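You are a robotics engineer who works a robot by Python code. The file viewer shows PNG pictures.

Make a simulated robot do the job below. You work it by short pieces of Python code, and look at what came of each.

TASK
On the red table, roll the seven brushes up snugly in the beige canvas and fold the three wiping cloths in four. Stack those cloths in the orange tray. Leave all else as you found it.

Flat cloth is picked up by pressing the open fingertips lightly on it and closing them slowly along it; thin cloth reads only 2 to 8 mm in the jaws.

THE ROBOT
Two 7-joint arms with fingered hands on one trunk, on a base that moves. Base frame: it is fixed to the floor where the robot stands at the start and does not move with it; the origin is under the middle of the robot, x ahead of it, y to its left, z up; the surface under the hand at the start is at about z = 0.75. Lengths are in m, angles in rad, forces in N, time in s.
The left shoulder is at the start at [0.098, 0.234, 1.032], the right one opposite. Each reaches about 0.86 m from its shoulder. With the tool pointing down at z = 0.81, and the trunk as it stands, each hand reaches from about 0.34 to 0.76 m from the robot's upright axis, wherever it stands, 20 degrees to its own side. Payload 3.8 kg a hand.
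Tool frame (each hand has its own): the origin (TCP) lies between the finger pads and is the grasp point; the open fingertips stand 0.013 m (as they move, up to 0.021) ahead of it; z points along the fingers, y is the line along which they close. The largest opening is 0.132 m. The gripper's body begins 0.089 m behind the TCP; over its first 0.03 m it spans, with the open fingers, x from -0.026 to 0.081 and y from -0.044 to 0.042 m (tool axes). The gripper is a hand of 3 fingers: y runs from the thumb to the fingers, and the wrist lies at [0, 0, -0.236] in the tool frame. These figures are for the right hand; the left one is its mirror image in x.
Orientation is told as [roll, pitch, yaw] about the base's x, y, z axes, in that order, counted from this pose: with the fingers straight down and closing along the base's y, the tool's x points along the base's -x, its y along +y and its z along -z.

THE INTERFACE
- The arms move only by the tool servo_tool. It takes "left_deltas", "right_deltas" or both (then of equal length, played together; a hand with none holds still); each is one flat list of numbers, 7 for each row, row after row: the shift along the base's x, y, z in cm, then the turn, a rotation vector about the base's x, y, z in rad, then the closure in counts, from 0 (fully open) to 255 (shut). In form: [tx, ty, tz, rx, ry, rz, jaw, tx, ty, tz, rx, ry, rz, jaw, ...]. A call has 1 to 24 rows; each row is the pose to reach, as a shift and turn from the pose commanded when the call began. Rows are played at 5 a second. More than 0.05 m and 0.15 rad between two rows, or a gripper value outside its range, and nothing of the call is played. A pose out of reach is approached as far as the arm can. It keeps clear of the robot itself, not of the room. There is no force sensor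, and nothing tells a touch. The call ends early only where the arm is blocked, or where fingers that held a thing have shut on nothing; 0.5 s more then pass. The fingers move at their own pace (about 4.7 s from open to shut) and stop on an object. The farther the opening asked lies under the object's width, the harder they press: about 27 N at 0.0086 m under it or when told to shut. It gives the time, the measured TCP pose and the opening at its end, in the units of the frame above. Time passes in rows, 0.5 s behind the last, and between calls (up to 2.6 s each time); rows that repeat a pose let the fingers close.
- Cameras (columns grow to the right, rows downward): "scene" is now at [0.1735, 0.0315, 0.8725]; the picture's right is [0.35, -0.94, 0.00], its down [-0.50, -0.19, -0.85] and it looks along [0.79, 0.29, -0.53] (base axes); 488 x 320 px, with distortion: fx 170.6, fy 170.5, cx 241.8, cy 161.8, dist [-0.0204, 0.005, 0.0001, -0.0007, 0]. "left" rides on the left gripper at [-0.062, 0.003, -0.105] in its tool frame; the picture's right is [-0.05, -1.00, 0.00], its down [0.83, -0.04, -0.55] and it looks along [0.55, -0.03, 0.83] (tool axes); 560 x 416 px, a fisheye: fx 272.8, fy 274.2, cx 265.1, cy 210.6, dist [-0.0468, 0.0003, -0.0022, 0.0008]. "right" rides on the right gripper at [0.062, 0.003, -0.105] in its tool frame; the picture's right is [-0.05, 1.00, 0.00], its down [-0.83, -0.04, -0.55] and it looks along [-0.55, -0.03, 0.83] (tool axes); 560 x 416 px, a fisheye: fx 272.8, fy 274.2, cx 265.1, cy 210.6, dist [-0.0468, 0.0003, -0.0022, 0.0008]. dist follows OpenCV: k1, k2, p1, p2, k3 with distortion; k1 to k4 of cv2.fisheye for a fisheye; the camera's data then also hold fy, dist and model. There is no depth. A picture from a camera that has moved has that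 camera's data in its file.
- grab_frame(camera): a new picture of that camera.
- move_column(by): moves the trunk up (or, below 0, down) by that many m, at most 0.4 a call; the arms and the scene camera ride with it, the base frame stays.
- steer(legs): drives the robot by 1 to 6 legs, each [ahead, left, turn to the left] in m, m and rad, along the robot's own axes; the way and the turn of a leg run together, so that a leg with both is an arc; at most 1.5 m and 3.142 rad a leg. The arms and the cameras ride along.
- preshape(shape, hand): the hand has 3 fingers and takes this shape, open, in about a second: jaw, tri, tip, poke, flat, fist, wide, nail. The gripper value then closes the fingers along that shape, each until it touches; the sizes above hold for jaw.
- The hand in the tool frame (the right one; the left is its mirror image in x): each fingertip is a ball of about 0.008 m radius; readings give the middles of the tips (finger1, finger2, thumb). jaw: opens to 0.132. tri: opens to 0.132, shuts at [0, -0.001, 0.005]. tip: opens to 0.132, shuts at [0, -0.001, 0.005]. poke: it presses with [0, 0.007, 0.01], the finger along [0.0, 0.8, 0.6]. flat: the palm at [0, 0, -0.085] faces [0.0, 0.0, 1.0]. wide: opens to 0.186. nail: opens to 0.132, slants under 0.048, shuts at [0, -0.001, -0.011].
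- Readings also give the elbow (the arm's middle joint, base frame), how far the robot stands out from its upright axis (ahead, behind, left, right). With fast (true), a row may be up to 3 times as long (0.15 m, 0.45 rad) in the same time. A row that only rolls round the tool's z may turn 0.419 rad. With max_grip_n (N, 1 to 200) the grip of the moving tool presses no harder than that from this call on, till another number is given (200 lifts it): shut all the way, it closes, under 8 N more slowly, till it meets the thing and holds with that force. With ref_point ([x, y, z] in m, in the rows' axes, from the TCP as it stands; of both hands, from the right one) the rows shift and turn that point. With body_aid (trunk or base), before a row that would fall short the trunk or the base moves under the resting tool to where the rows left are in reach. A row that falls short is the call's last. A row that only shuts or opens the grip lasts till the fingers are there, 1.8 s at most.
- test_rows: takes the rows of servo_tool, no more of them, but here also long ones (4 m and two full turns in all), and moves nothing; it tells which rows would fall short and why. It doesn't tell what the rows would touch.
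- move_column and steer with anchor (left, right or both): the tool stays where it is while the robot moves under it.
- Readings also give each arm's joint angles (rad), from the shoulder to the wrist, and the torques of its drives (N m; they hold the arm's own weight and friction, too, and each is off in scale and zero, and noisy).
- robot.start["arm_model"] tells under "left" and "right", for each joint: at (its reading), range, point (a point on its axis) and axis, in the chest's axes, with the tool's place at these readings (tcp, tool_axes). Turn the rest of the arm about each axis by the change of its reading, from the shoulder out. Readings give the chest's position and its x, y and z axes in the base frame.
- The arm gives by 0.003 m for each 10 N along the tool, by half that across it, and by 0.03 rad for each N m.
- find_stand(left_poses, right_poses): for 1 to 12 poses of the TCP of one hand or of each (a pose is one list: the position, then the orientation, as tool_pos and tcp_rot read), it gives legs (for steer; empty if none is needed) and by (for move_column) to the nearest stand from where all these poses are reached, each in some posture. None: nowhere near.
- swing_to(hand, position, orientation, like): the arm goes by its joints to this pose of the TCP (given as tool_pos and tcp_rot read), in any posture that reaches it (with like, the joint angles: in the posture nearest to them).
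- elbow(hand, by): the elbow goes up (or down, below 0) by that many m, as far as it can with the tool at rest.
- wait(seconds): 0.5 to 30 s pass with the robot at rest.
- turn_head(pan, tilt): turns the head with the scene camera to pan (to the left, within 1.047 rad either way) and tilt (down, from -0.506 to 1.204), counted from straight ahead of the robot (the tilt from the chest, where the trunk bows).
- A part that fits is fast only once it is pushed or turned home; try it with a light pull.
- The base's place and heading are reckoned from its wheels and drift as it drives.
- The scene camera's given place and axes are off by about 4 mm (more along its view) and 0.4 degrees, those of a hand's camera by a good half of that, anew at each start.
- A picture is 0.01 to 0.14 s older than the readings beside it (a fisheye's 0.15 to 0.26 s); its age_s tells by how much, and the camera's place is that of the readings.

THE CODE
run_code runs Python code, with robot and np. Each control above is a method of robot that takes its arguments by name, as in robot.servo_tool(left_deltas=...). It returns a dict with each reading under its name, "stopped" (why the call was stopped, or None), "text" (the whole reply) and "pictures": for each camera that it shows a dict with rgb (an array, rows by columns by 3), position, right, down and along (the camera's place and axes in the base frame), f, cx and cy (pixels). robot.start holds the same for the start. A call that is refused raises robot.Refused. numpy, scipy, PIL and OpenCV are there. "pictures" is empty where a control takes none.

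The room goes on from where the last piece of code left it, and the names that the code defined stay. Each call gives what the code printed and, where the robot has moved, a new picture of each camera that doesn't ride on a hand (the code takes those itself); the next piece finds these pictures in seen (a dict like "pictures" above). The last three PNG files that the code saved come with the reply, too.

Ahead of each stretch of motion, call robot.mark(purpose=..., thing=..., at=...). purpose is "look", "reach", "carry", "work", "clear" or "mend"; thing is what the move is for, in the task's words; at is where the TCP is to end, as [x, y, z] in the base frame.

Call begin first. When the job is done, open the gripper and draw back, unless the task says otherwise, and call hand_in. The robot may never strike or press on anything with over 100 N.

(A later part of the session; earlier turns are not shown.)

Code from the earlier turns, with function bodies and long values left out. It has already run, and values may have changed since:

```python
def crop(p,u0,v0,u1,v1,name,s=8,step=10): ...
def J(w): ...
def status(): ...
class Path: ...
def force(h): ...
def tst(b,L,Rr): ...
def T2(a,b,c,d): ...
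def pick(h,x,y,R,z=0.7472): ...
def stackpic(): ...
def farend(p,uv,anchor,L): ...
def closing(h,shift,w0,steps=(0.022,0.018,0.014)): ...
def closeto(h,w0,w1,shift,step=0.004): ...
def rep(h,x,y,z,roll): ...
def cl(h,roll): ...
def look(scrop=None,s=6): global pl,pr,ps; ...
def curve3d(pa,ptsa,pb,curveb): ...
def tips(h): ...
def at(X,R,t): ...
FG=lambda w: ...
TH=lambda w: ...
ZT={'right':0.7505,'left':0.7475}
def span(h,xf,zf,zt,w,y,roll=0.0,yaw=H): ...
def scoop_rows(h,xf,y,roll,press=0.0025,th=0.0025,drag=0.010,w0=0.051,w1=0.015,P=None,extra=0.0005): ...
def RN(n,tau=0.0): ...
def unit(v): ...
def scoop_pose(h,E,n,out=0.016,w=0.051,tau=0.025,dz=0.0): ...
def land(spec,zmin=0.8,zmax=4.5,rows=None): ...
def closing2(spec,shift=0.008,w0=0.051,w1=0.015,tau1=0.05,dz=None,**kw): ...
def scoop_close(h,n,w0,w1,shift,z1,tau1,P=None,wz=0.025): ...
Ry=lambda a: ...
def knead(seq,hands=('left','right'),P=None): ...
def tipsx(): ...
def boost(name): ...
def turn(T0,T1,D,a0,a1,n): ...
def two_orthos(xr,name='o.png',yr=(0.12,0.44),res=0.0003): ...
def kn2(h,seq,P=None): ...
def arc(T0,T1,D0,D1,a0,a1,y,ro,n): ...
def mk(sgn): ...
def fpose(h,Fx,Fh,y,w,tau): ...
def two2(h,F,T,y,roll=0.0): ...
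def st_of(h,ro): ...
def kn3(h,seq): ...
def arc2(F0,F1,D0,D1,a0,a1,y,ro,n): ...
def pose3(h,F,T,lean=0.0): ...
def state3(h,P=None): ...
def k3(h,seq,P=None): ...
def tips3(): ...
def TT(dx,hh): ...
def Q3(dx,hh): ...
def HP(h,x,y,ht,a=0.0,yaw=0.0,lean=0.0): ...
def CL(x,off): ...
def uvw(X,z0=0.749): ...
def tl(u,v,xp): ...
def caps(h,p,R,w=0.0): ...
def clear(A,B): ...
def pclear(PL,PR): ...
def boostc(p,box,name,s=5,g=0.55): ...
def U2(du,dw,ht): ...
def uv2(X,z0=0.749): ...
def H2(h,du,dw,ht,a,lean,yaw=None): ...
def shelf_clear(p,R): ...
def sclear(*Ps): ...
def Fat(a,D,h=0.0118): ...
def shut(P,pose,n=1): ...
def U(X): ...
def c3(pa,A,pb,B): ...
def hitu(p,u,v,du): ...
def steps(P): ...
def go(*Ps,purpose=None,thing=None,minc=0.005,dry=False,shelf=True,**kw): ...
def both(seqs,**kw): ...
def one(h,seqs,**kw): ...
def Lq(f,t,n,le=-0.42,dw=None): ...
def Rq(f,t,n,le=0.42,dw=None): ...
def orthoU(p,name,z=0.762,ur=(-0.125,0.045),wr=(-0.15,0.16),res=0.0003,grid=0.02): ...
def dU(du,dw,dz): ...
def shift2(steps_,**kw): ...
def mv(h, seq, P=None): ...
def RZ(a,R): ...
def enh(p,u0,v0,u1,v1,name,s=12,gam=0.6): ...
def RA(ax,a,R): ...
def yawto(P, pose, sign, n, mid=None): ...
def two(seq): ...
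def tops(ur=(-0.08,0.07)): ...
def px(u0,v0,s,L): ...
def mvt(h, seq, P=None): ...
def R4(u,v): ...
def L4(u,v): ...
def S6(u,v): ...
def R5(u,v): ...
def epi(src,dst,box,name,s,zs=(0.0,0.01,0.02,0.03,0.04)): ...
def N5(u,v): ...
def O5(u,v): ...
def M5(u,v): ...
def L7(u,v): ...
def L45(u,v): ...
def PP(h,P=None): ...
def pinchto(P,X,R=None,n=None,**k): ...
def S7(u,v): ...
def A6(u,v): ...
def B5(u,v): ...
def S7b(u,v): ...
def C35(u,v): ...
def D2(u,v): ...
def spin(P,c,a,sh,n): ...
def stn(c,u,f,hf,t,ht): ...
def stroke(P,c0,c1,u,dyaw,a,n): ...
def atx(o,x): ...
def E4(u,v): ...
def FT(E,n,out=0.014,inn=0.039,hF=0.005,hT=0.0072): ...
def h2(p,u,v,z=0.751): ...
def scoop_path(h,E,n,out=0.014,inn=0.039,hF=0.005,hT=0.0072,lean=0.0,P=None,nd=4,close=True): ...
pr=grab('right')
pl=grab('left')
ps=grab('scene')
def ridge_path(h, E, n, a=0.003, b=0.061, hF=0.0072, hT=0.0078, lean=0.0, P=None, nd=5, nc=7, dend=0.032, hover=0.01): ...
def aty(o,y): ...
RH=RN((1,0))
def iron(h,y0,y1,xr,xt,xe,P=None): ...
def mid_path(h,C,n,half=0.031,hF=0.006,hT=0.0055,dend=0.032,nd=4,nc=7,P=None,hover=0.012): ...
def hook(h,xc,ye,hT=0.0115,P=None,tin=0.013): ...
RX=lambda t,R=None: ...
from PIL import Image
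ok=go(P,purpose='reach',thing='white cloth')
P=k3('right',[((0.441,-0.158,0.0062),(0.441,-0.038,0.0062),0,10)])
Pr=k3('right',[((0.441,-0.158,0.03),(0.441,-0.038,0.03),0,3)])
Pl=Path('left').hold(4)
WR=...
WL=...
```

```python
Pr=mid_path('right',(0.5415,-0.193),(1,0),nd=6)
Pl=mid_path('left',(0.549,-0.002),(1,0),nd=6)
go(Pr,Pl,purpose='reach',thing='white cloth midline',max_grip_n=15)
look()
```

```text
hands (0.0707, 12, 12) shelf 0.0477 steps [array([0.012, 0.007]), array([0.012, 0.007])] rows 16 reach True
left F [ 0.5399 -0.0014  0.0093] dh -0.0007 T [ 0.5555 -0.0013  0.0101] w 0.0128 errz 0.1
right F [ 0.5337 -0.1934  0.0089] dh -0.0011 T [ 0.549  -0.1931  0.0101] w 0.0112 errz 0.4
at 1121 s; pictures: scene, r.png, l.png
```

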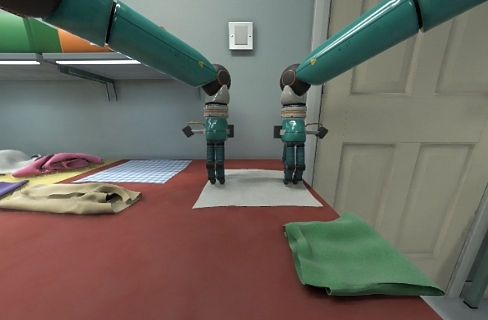

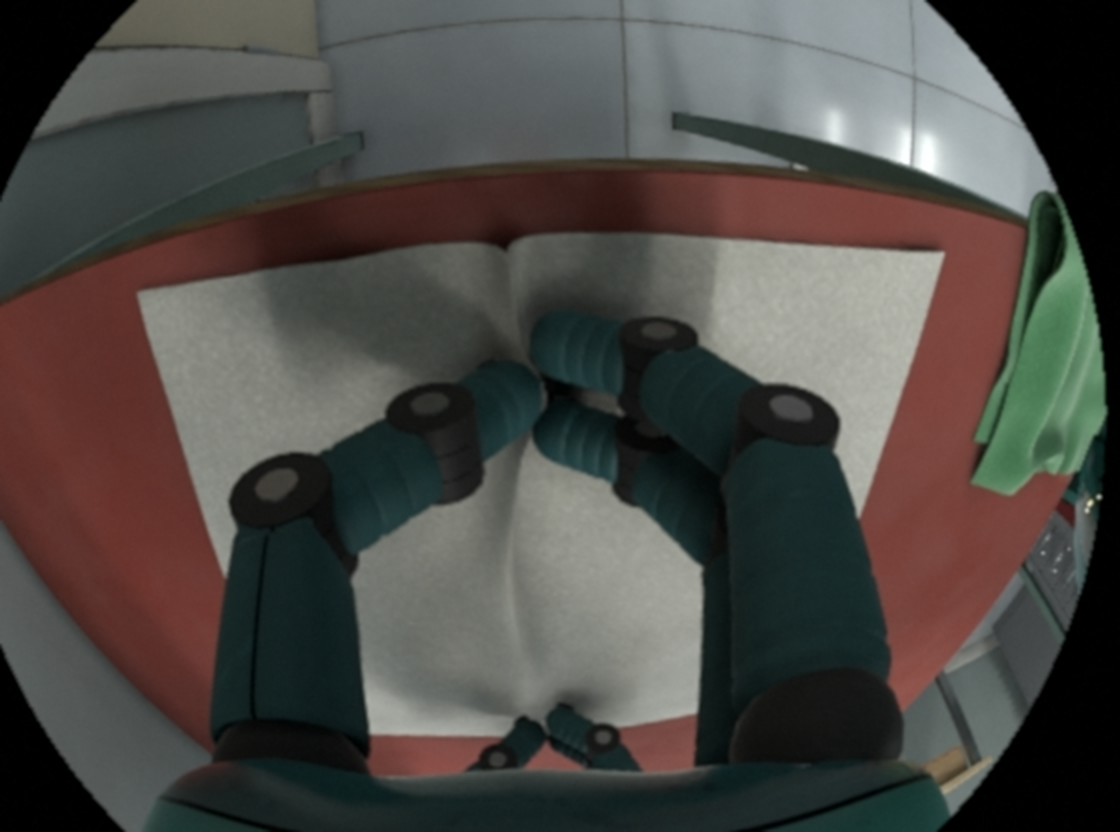

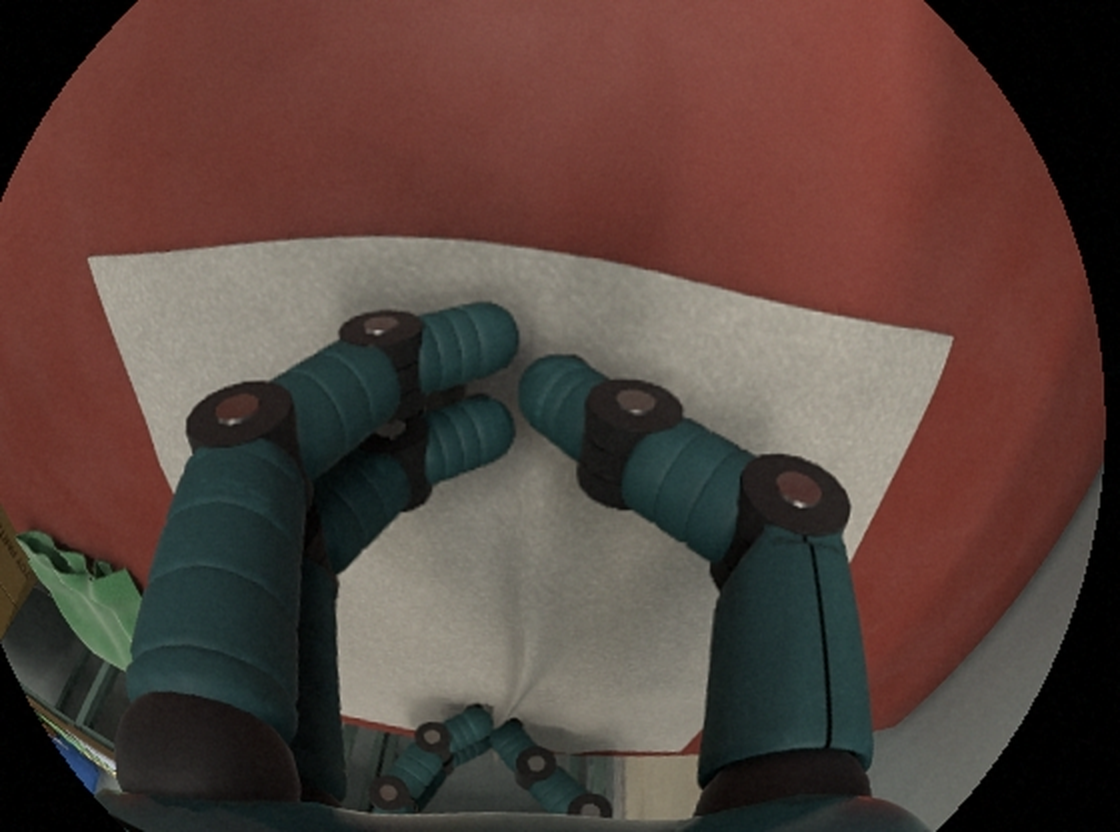

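```python
for n,uv in dict(FR=(138,292),NR=(944,253),ridge=(507,250)).items(): print('R',n,h2(pr,*uv).round(4))
for n,uv in dict(NL=(88,258),FL=(952,337)).items(): print('L',n,h2(pl,*uv).round(4))
print(tips('left')-[0,0,ZT['left']]); print(tips('right')-[0,0,ZT['right']])
Image.fromarray(ps['rgb'][140:230,170:340]).resize((1360,720),Image.LANCZOS).save('a.png')
```

```text
R FR [ 0.643  -0.2297  0.751 ]
R NR [ 0.4178 -0.2265  0.751 ]
R ridge [ 0.5452 -0.2244  0.751 ]
L NL [0.413  0.0318 0.751 ]
L FL [0.6628 0.024  0.751 ]
[[ 0.5397  0.0103  0.009 ]
 [ 0.5402 -0.0132  0.0097]
 [ 0.5555 -0.0013  0.0101]]
[[ 0.5337 -0.2059  0.0083]
 [ 0.5338 -0.181   0.0094]
 [ 0.549  -0.1931  0.0101]]
at 1121 s; pictures: a.png
```

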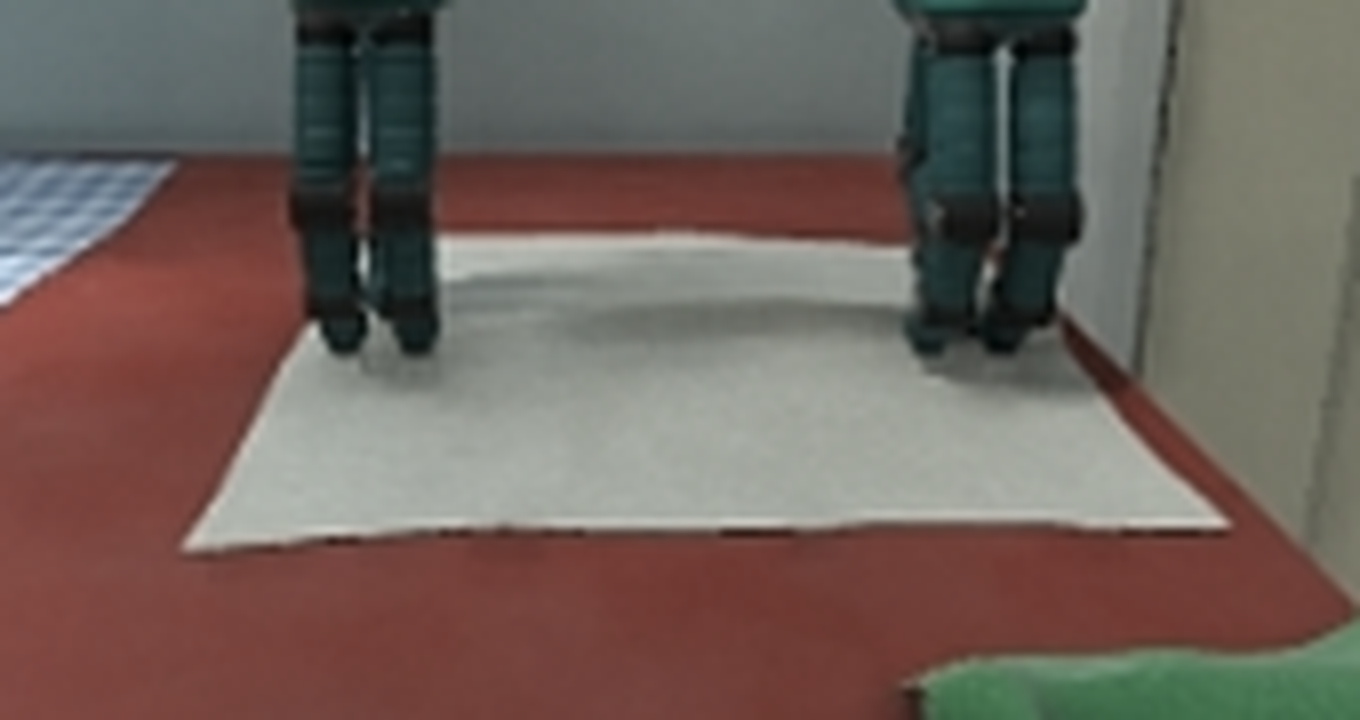

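```python
Pr=k3('right',[((0.522,-0.193,0.013),(0.560,-0.193,0.013),0,2),((0.507,-0.193,0.014),(0.561,-0.193,0.014),0,3)])
Pl=k3('left',[((0.524,-0.006,0.012),(0.562,-0.006,0.012),0,2),((0.510,-0.008,0.013),(0.572,-0.008,0.013),0,3)])
go(Pr,Pl,purpose='mend',thing='white cloth midline')
look()
```

```text
hands (0.0733, 12, 12) shelf 0.0591 steps [array([0.004, 0.012]), array([0.005, 0.012])] rows 5 reach True
left F [ 0.5111 -0.0078  0.0134] dh -0.0002 T [ 0.5728 -0.0081  0.0134] w 0.0443 errz -0.1
right F [ 0.5086 -0.1927  0.0141] dh -0.0008 T [ 0.5613 -0.193   0.0139] w 0.0356 errz -0.5
at 1122 s; pictures: scene, r.png, l.png
```

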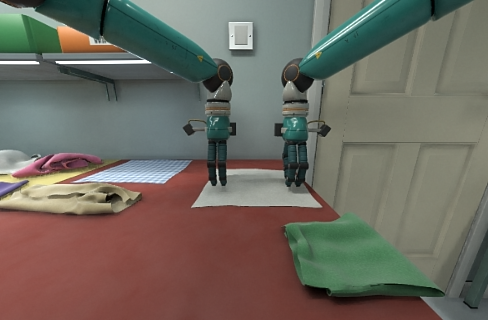

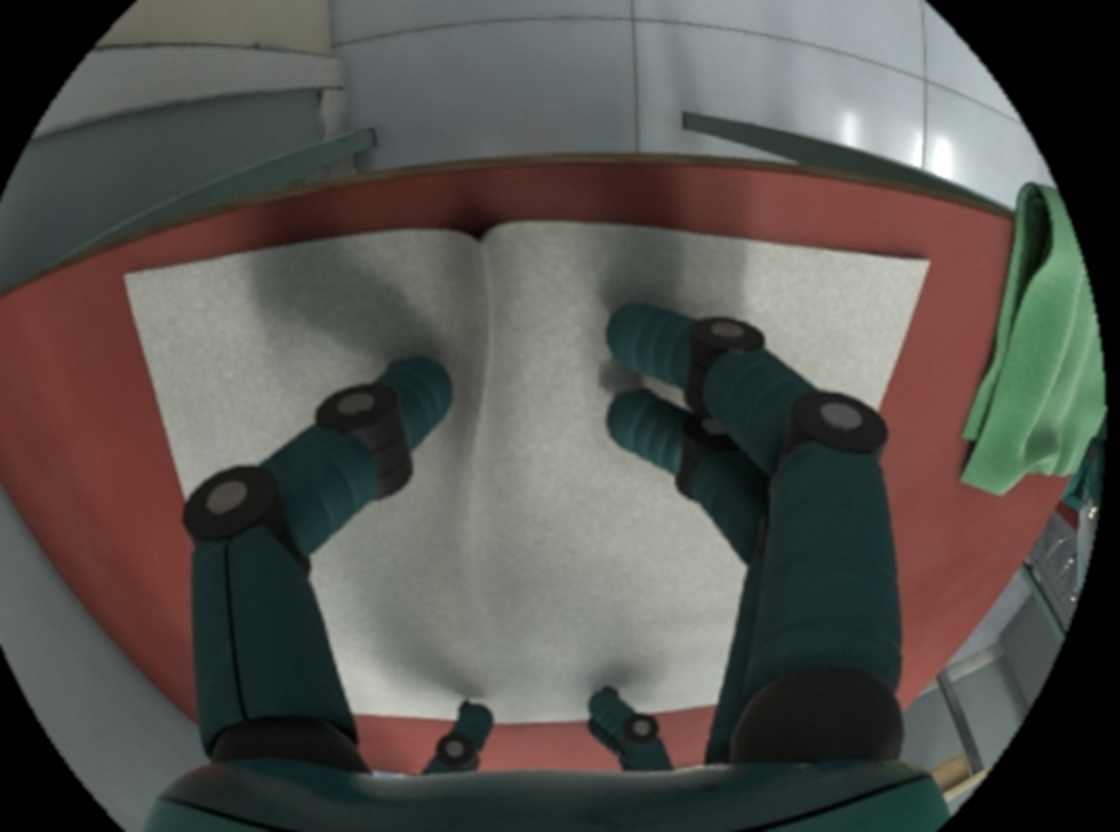

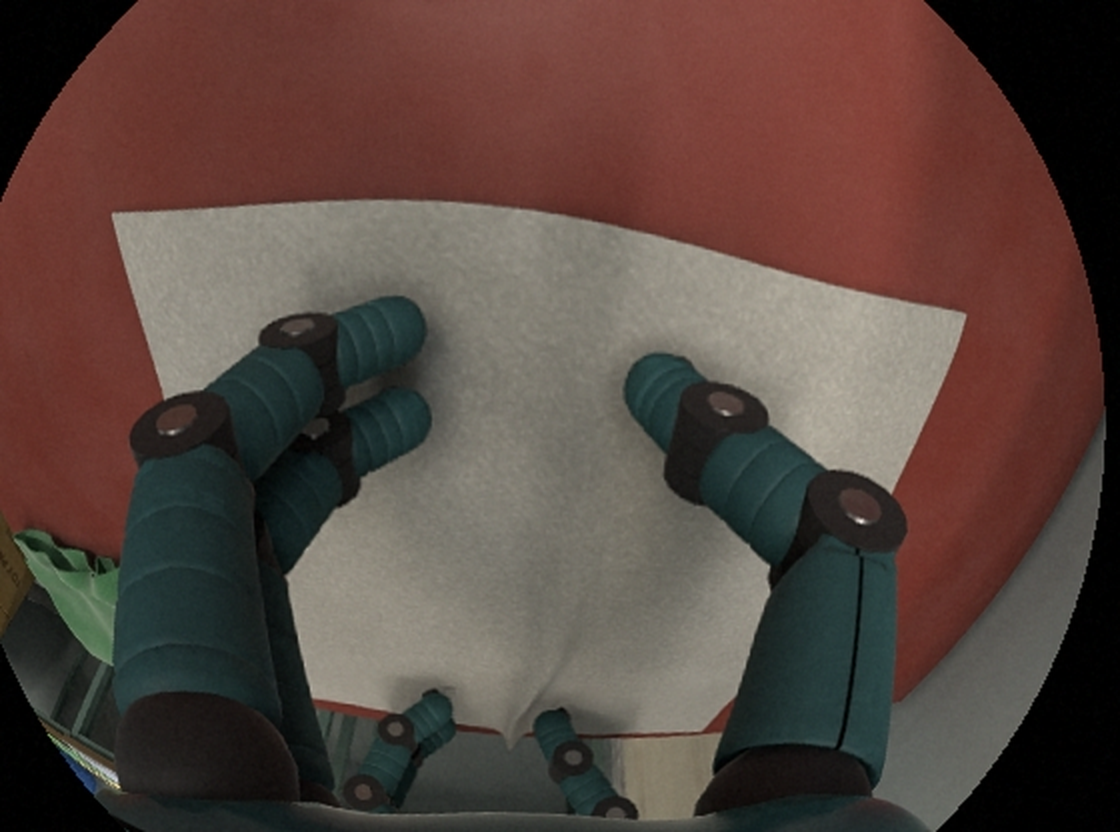

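```python
a={n:h2(pr,*uv) for n,uv in dict(FR=(124,274),NR=(930,260),far=(180,480),near=(888,400)).items()}
b={n:h2(pl,*uv) for n,uv in dict(NL=(111,212),FL=(966,314),near=(160,385),far=(895,490)).items()}
print({k:v.round(4) for k,v in a.items()}); print({k:v.round(4) for k,v in b.items()})
cr=(a['FR'][0]+a['NR'][0]+a['far'][0]+a['near'][0])/4; cl=(b['NL'][0]+b['FL'][0]+b['far'][0]+b['near'][0])/4
print(cr,cl)
```

```text
{'FR': array([ 0.6493, -0.2329,  0.751 ]), 'NR': array([ 0.414 , -0.2223,  0.751 ]), 'far': array([ 0.6586, -0.1582,  0.751 ]), 'near': array([ 0.4184, -0.1736,  0.751 ])}
{'NL': array([0.4192, 0.0378, 0.751 ]), 'FL': array([0.6697, 0.0223, 0.751 ]), 'near': array([ 0.4251, -0.0193,  0.751 ]), 'far': array([ 0.6699, -0.0449,  0.751 ])}
0.535075 0.545975
at 1122 s; pictures: none, as the robot has not moved
```

```python
Pr=k3('right',[((0.507,-0.193,0.0048),(0.561,-0.193,0.0052),0,3)])
Pl=k3('left',[((0.515,-0.005,0.0038),(0.577,-0.005,0.0040),0,3)])
go(Pr,Pl,purpose='reach',thing='white cloth midline')
print(tips('left')-[0,0,ZT['left']]); print(tips('right')-[0,0,ZT['right']])
```

```text
hands (0.0744, 12, 12) shelf 0.0638 steps [array([0.003, 0.002]), array([0.004, 0.001])] rows 3 reach True
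left F [ 0.5166 -0.0058  0.0071] dh -0.0002 T [ 0.5763 -0.0066  0.0075] w 0.0437 errz 2.9
right F [ 0.5088 -0.1923  0.0095] dh -0.0004 T [ 0.5618 -0.1931  0.0093] w 0.0364 errz 3.8
[[ 0.5164  0.0065  0.007 ]
 [ 0.5168 -0.018   0.0072]
 [ 0.5763 -0.0066  0.0075]]
[[ 0.5083 -0.2045  0.0093]
 [ 0.5094 -0.1801  0.0097]
 [ 0.5618 -0.1931  0.0093]]
at 1123 s; pictures: scene
```

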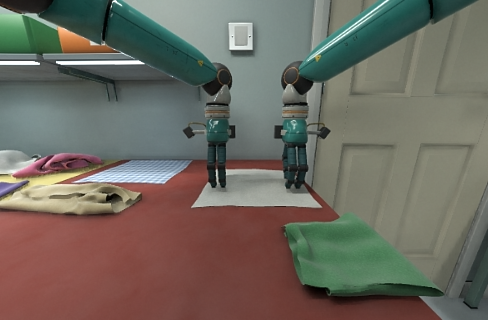

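```python
Pr=k3('right',[((0.5155,-0.193,0.0055),(0.5525,-0.193,0.0057),0,8)])
Pl=k3('left',[((0.5275,-0.005,0.0038),(0.5645,-0.005,0.0040),0,8)])
go(Pr,Pl,purpose='reach',thing='white cloth midline')
look()
```

```text
hands (0.0767, 12, 12) shelf 0.0633 steps [array([0.   , 0.003]), array([0.   , 0.003])] rows 8 reach True
left F [ 0.5319 -0.0054  0.0063] dh -0.0003 T [ 0.5578 -0.0047  0.0079] w 0.0167 errz 1.1
right F [ 0.516  -0.1924  0.0089] dh 0.0004 T [ 0.5524 -0.1923  0.0091] w 0.0194 errz 3.2
at 1125 s; pictures: scene, r.png, l.png
```

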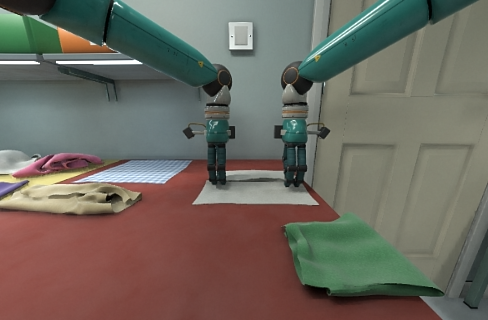

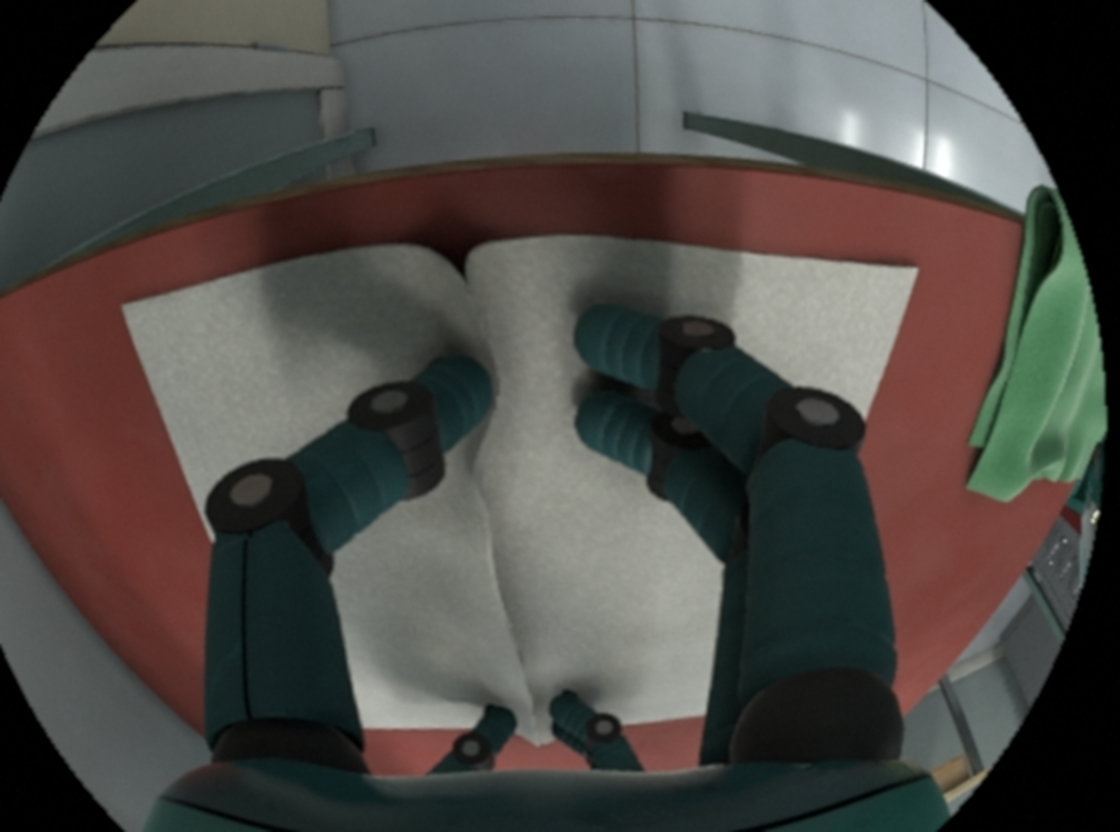

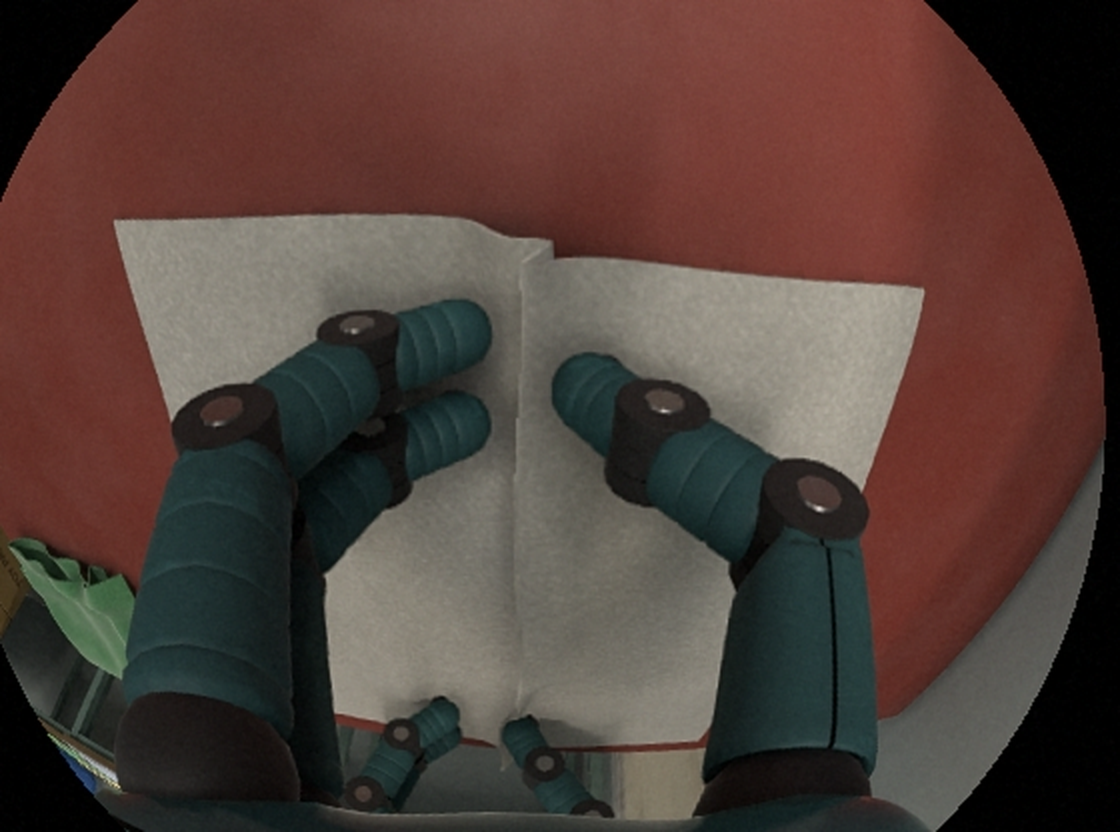

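```python
a={n:h2(pr,*uv) for n,uv in dict(FR=(122,306),NR=(918,268),far=(175,440),near=(872,405)).items()}
b={n:h2(pl,*uv) for n,uv in dict(NL=(114,221),FL=(924,289),near=(165,405),far=(868,480)).items()}
print({k:v.round(4) for k,v in a.items()}); print({k:v.round(4) for k,v in b.items()})
cr=(a['FR'][0]+a['NR'][0]+a['far'][0]+a['near'][0])/4; cl=(b['NL'][0]+b['FL'][0]+b['far'][0]+b['near'][0])/4
print(cr,cl)
```

```text
{'FR': array([ 0.6488, -0.2241,  0.751 ]), 'NR': array([ 0.4227, -0.2199,  0.751 ]), 'far': array([ 0.6471, -0.1776,  0.751 ]), 'near': array([ 0.4288, -0.1743,  0.751 ])}
{'NL': array([0.4311, 0.0388, 0.751 ]), 'FL': array([0.6442, 0.0311, 0.751 ]), 'near': array([ 0.4355, -0.0191,  0.751 ]), 'far': array([ 0.6501, -0.0307,  0.751 ])}
0.53685 0.540225
at 1125 s; pictures: none, as the robot has not moved
```

```python
Pr=Path('right').hold(3,255); Pl=Path('left').hold(3,255)
go(Pr,Pl,purpose='work',thing='fold white cloth',max_grip_n=15)
print(PP('right'),PP('left'))
Pr=pinchto(Path('right'),(0.536,-0.193,0.045),RH,n=5); Pl=pinchto(Path('left'),(0.544,-0.005,0.045),RH,n=5)
go(Pr,Pl,purpose='work',thing='fold white cloth')
look()
```

```text
hands (0.0768, 12, 12) shelf 0.0633 steps [array([0, 0]), array([0, 0])] rows 3 reach True
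left F [ 0.5382 -0.0049  0.0069] dh -0.0001 T [ 0.5526 -0.005   0.0084] w 0.0074 errz 1.7
right F [ 0.5332 -0.191   0.0096] dh 0.0027 T [ 0.5407 -0.1912  0.01  ] w 0.0 errz 3.5
[ 0.53400878 -0.193       0.00584985] [ 0.54600878 -0.005       0.00414985]
hands (0.0763, 12, 12) shelf 0.0528 steps [array([0.008, 0.007]), array([0.008, 0.007])] rows 5 reach True
left F [ 0.5365 -0.0053  0.0453] dh -0.0004 T [ 0.5508 -0.0049  0.0481] w 0.0056 errz 0.4
right F [ 0.5361 -0.1924  0.0461] dh 0.0014 T [ 0.5381 -0.193   0.0468] w 0.0 errz 0.2
at 1129 s; pictures: scene, r.png, l.png
```

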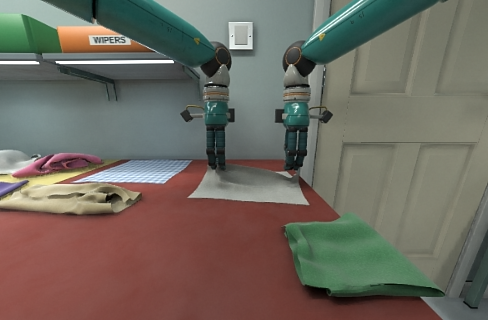

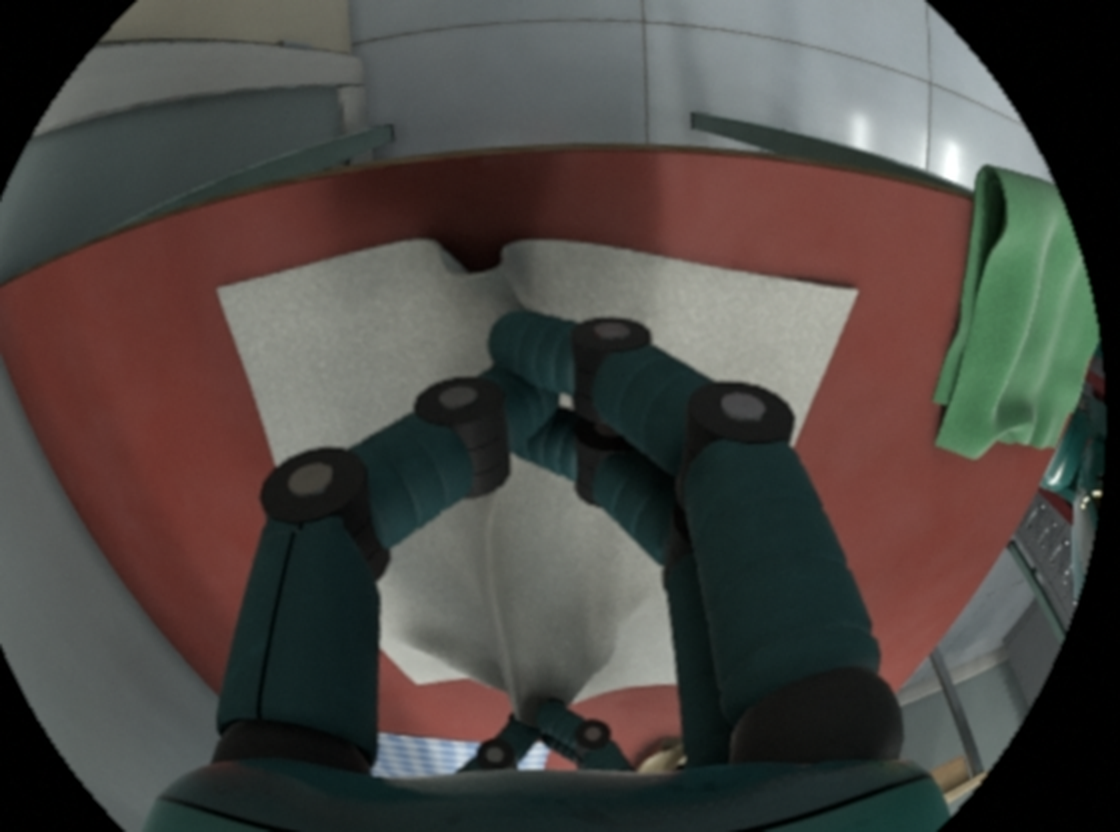

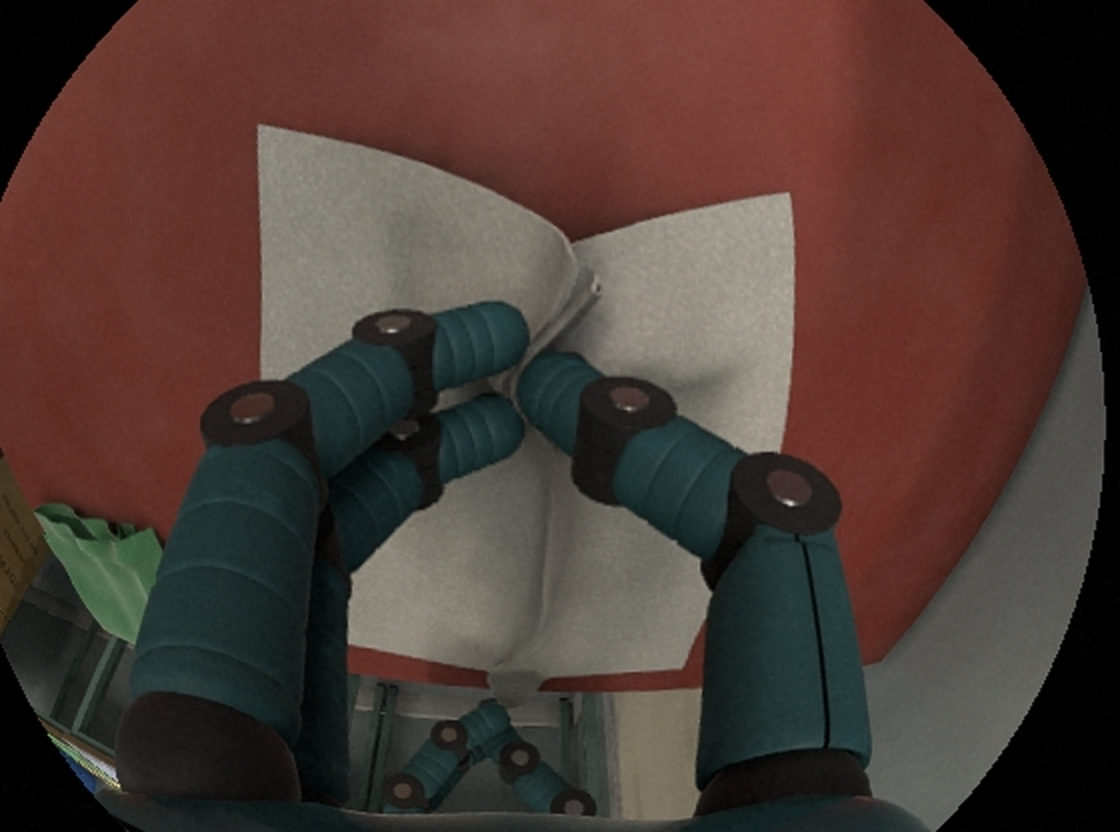

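```python
Image.fromarray(ps['rgb'][145:215,175:325]).resize((1350,630),Image.LANCZOS).save('a.png')
crop(pl,215,310,300,375,'b.png',s=10)
crop(pr,190,105,300,175,'c.png',s=10)
a={n:h2(pr,*uv) for n,uv in dict(FR=(217,290),NR=(858,289),far=(268,440),near=(800,425),footF=(425,238),footN=(530,240)).items()}
print({k:v.round(4) for k,v in a.items()})
```

```text
{'FR': array([ 0.6413, -0.2118,  0.751 ]), 'NR': array([ 0.4226, -0.2006,  0.751 ]), 'far': array([ 0.6394, -0.1498,  0.751 ]), 'near': array([ 0.4359, -0.145 ,  0.751 ]), 'footF': array([ 0.5657, -0.2185,  0.751 ]), 'footN': array([ 0.5351, -0.2154,  0.751 ])}
at 1129 s; pictures: a.png, b.png, c.png
```

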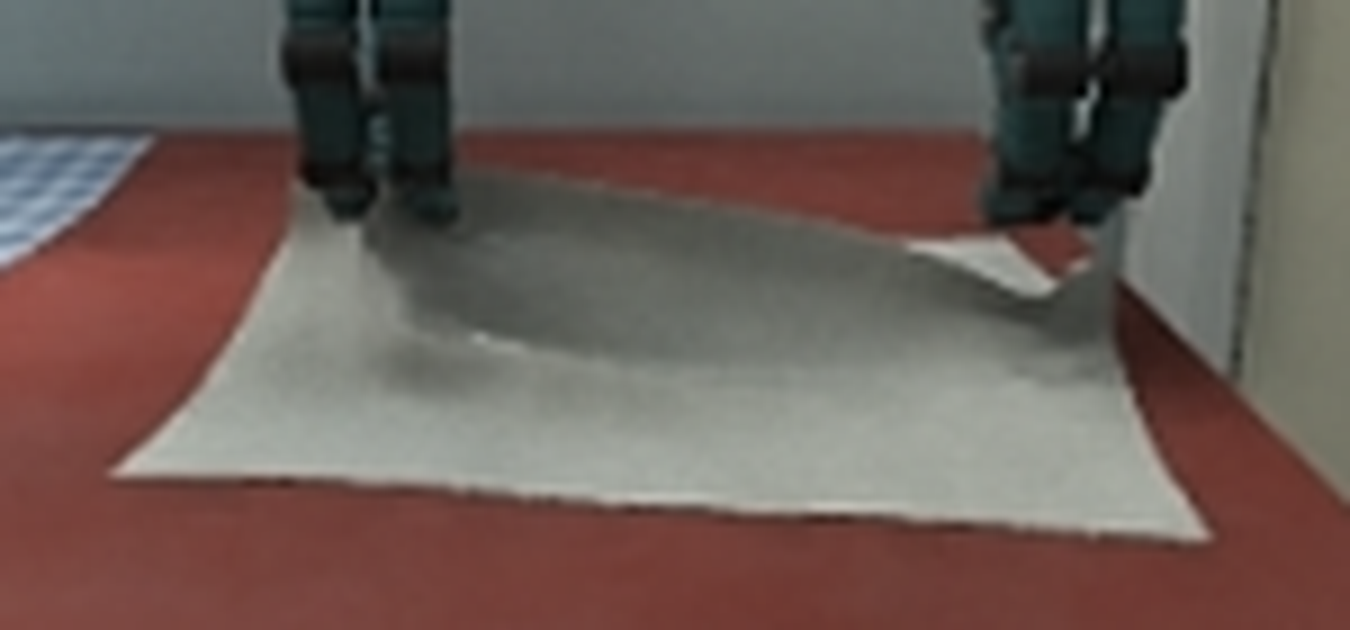

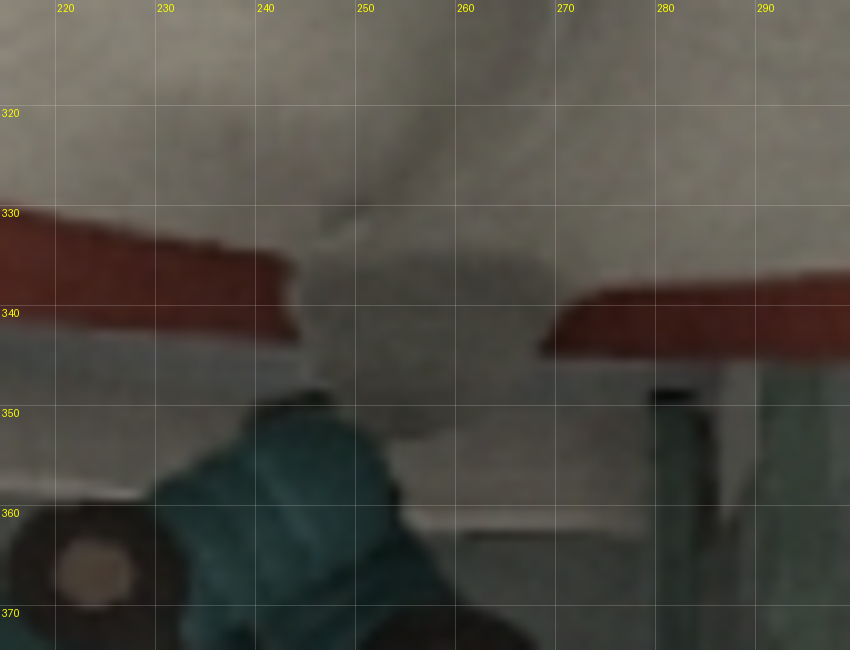

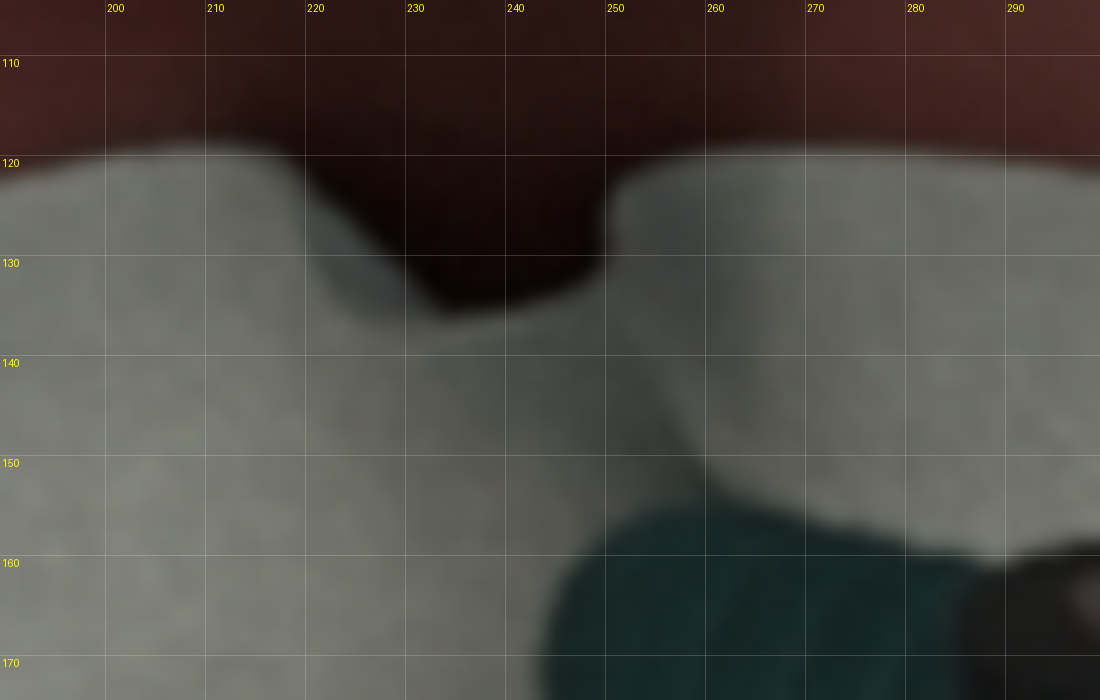

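```python
Pr=k3('right',[((0.516,-0.185,0.045),(0.560,-0.185,0.045),0,5),((0.507,-0.170,0.034),(0.569,-0.170,0.034),0,4),((0.507,-0.168,0.007),(0.569,-0.168,0.007),0,5),((0.5195,-0.168,0.007),(0.5565,-0.168,0.007),0,7)])
go(Pr,purpose='mend',thing='white cloth midline')
look()
Image.fromarray(ps['rgb'][145:215,175:325]).resize((1350,630),Image.LANCZOS).save('a.png')
```

```text
hands (0.0534, 12, 12) shelf 0.2121 steps [array([0.005, 0.013])] rows 21 reach True
left F [ 0.5362 -0.0052  0.0451] dh -0.0004 T [ 0.5506 -0.0047  0.0479] w 0.0056 errz 0.2
right F [ 0.5191 -0.1668  0.0091] dh -0.0004 T [ 0.5537 -0.1676  0.0094] w 0.0202 errz 1.7
at 1134 s; pictures: scene, r.png, l.png, a.png
```

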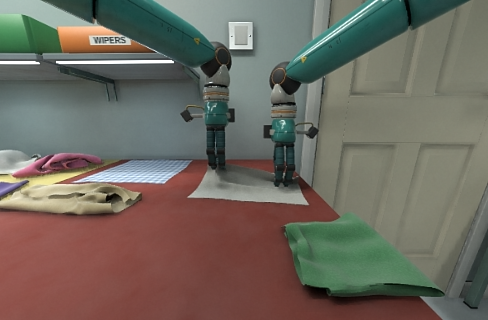

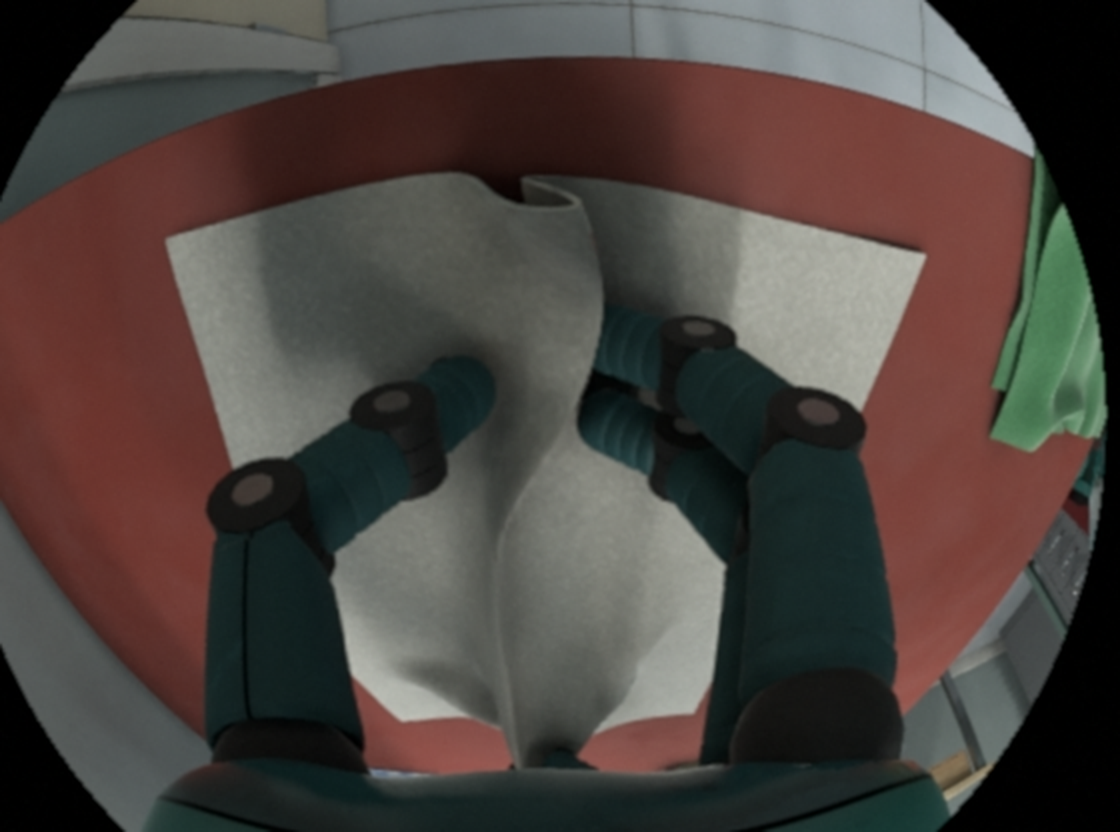

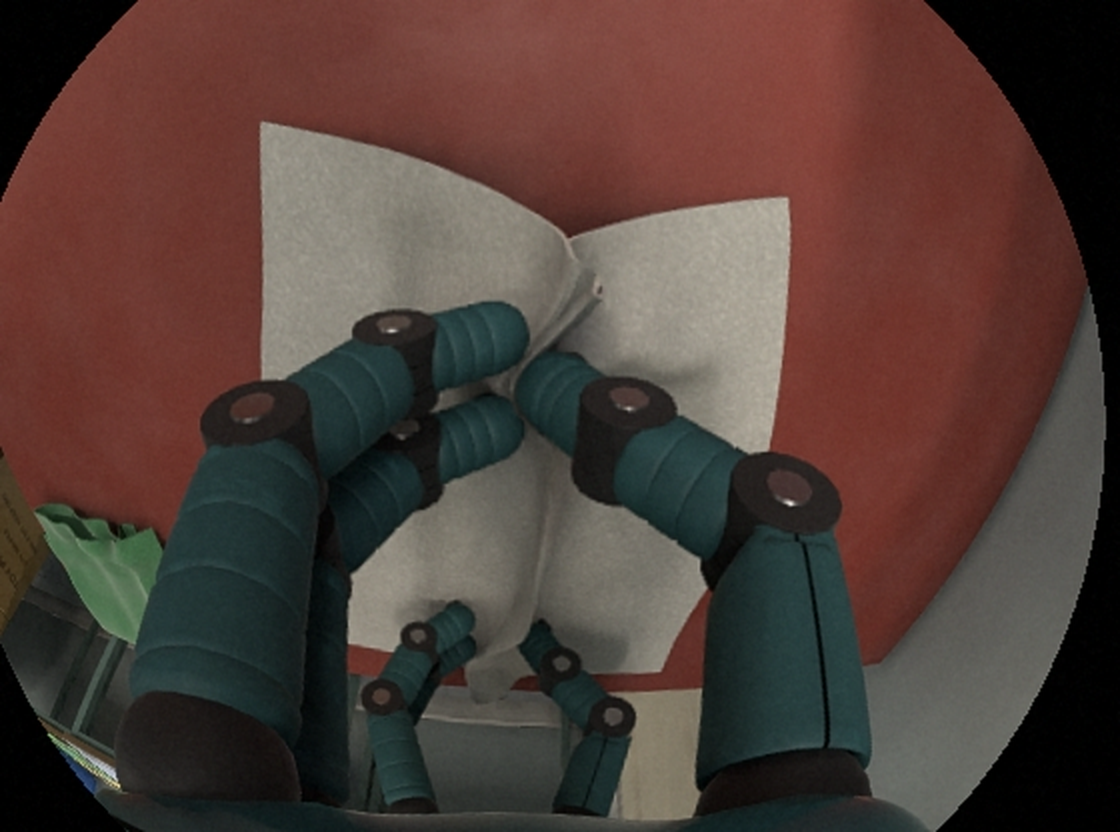

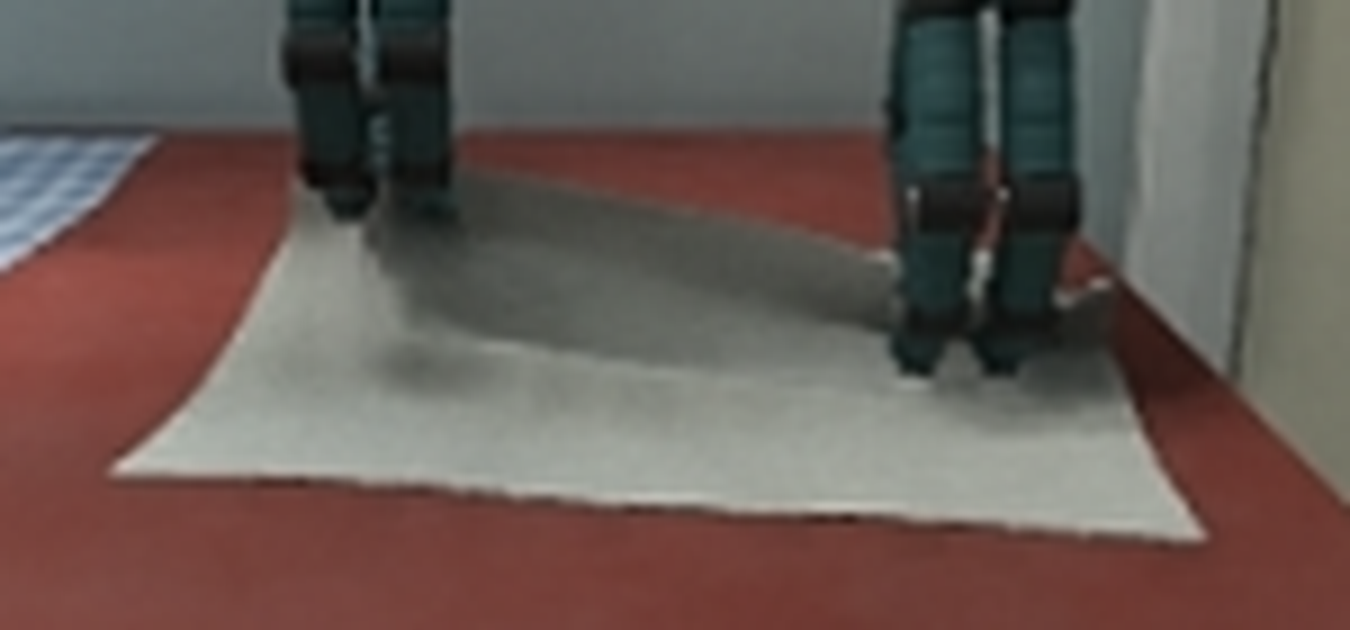

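```python
a={n:h2(pr,*uv) for n,uv in dict(FR=(165,240),NR=(926,255),far=(228,455),near=(866,402)).items()}
print({k:v.round(4) for k,v in a.items()}); print(tips('right').round(4))
```

```text
{'FR': array([ 0.6287, -0.2137,  0.751 ]), 'NR': array([ 0.4226, -0.199 ,  0.751 ]), 'far': array([ 0.6307, -0.1461,  0.751 ]), 'near': array([ 0.4344, -0.1502,  0.751 ])}
[[ 0.5191 -0.1791  0.7594]
 [ 0.5191 -0.1545  0.7598]
 [ 0.5537 -0.1676  0.7599]]
at 1134 s; pictures: none, as the robot has not moved
```

```python
Pr=Path('right')
pinchto(Pr,(0.533,-0.168,0.009),Pr.R,n=1,j=J(0.012)); pinchto(Pr,(0.529,-0.168,0.009),Pr.R,n=1,j=J(0.004)); Pr.hold(2,255)
go(Pr,purpose='work',thing='fold white cloth',max_grip_n=15)
Pr=pinchto(Path('right'),(0.533,-0.170,0.045),RH,n=5)
go(Pr,purpose='work',thing='fold white cloth')
look()
```

```text
hands (0.0576, 12, 12) shelf 0.2137 steps [array([0.005, 0.   ])] rows 4 reach True
left F [ 0.5366 -0.0052  0.045 ] dh -0.0004 T [ 0.5509 -0.0048  0.0478] w 0.0056 errz 0.1
right F [ 0.5226 -0.1674  0.0107] dh -0.0004 T [ 0.5358 -0.1672  0.012 ] w 0.0016 errz 0.7
hands (0.0534, 12, 12) shelf 0.2131 steps [array([0.007, 0.008])] rows 5 reach True
left F [ 0.5366 -0.0052  0.0451] dh -0.0004 T [ 0.5509 -0.0048  0.0479] w 0.0056 errz 0.2
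right F [ 0.5272 -0.1693  0.0457] dh 0.0003 T [ 0.5386 -0.1696  0.0476] w 0.0016 errz 0.2
at 1137 s; pictures: scene, r.png, l.png
```

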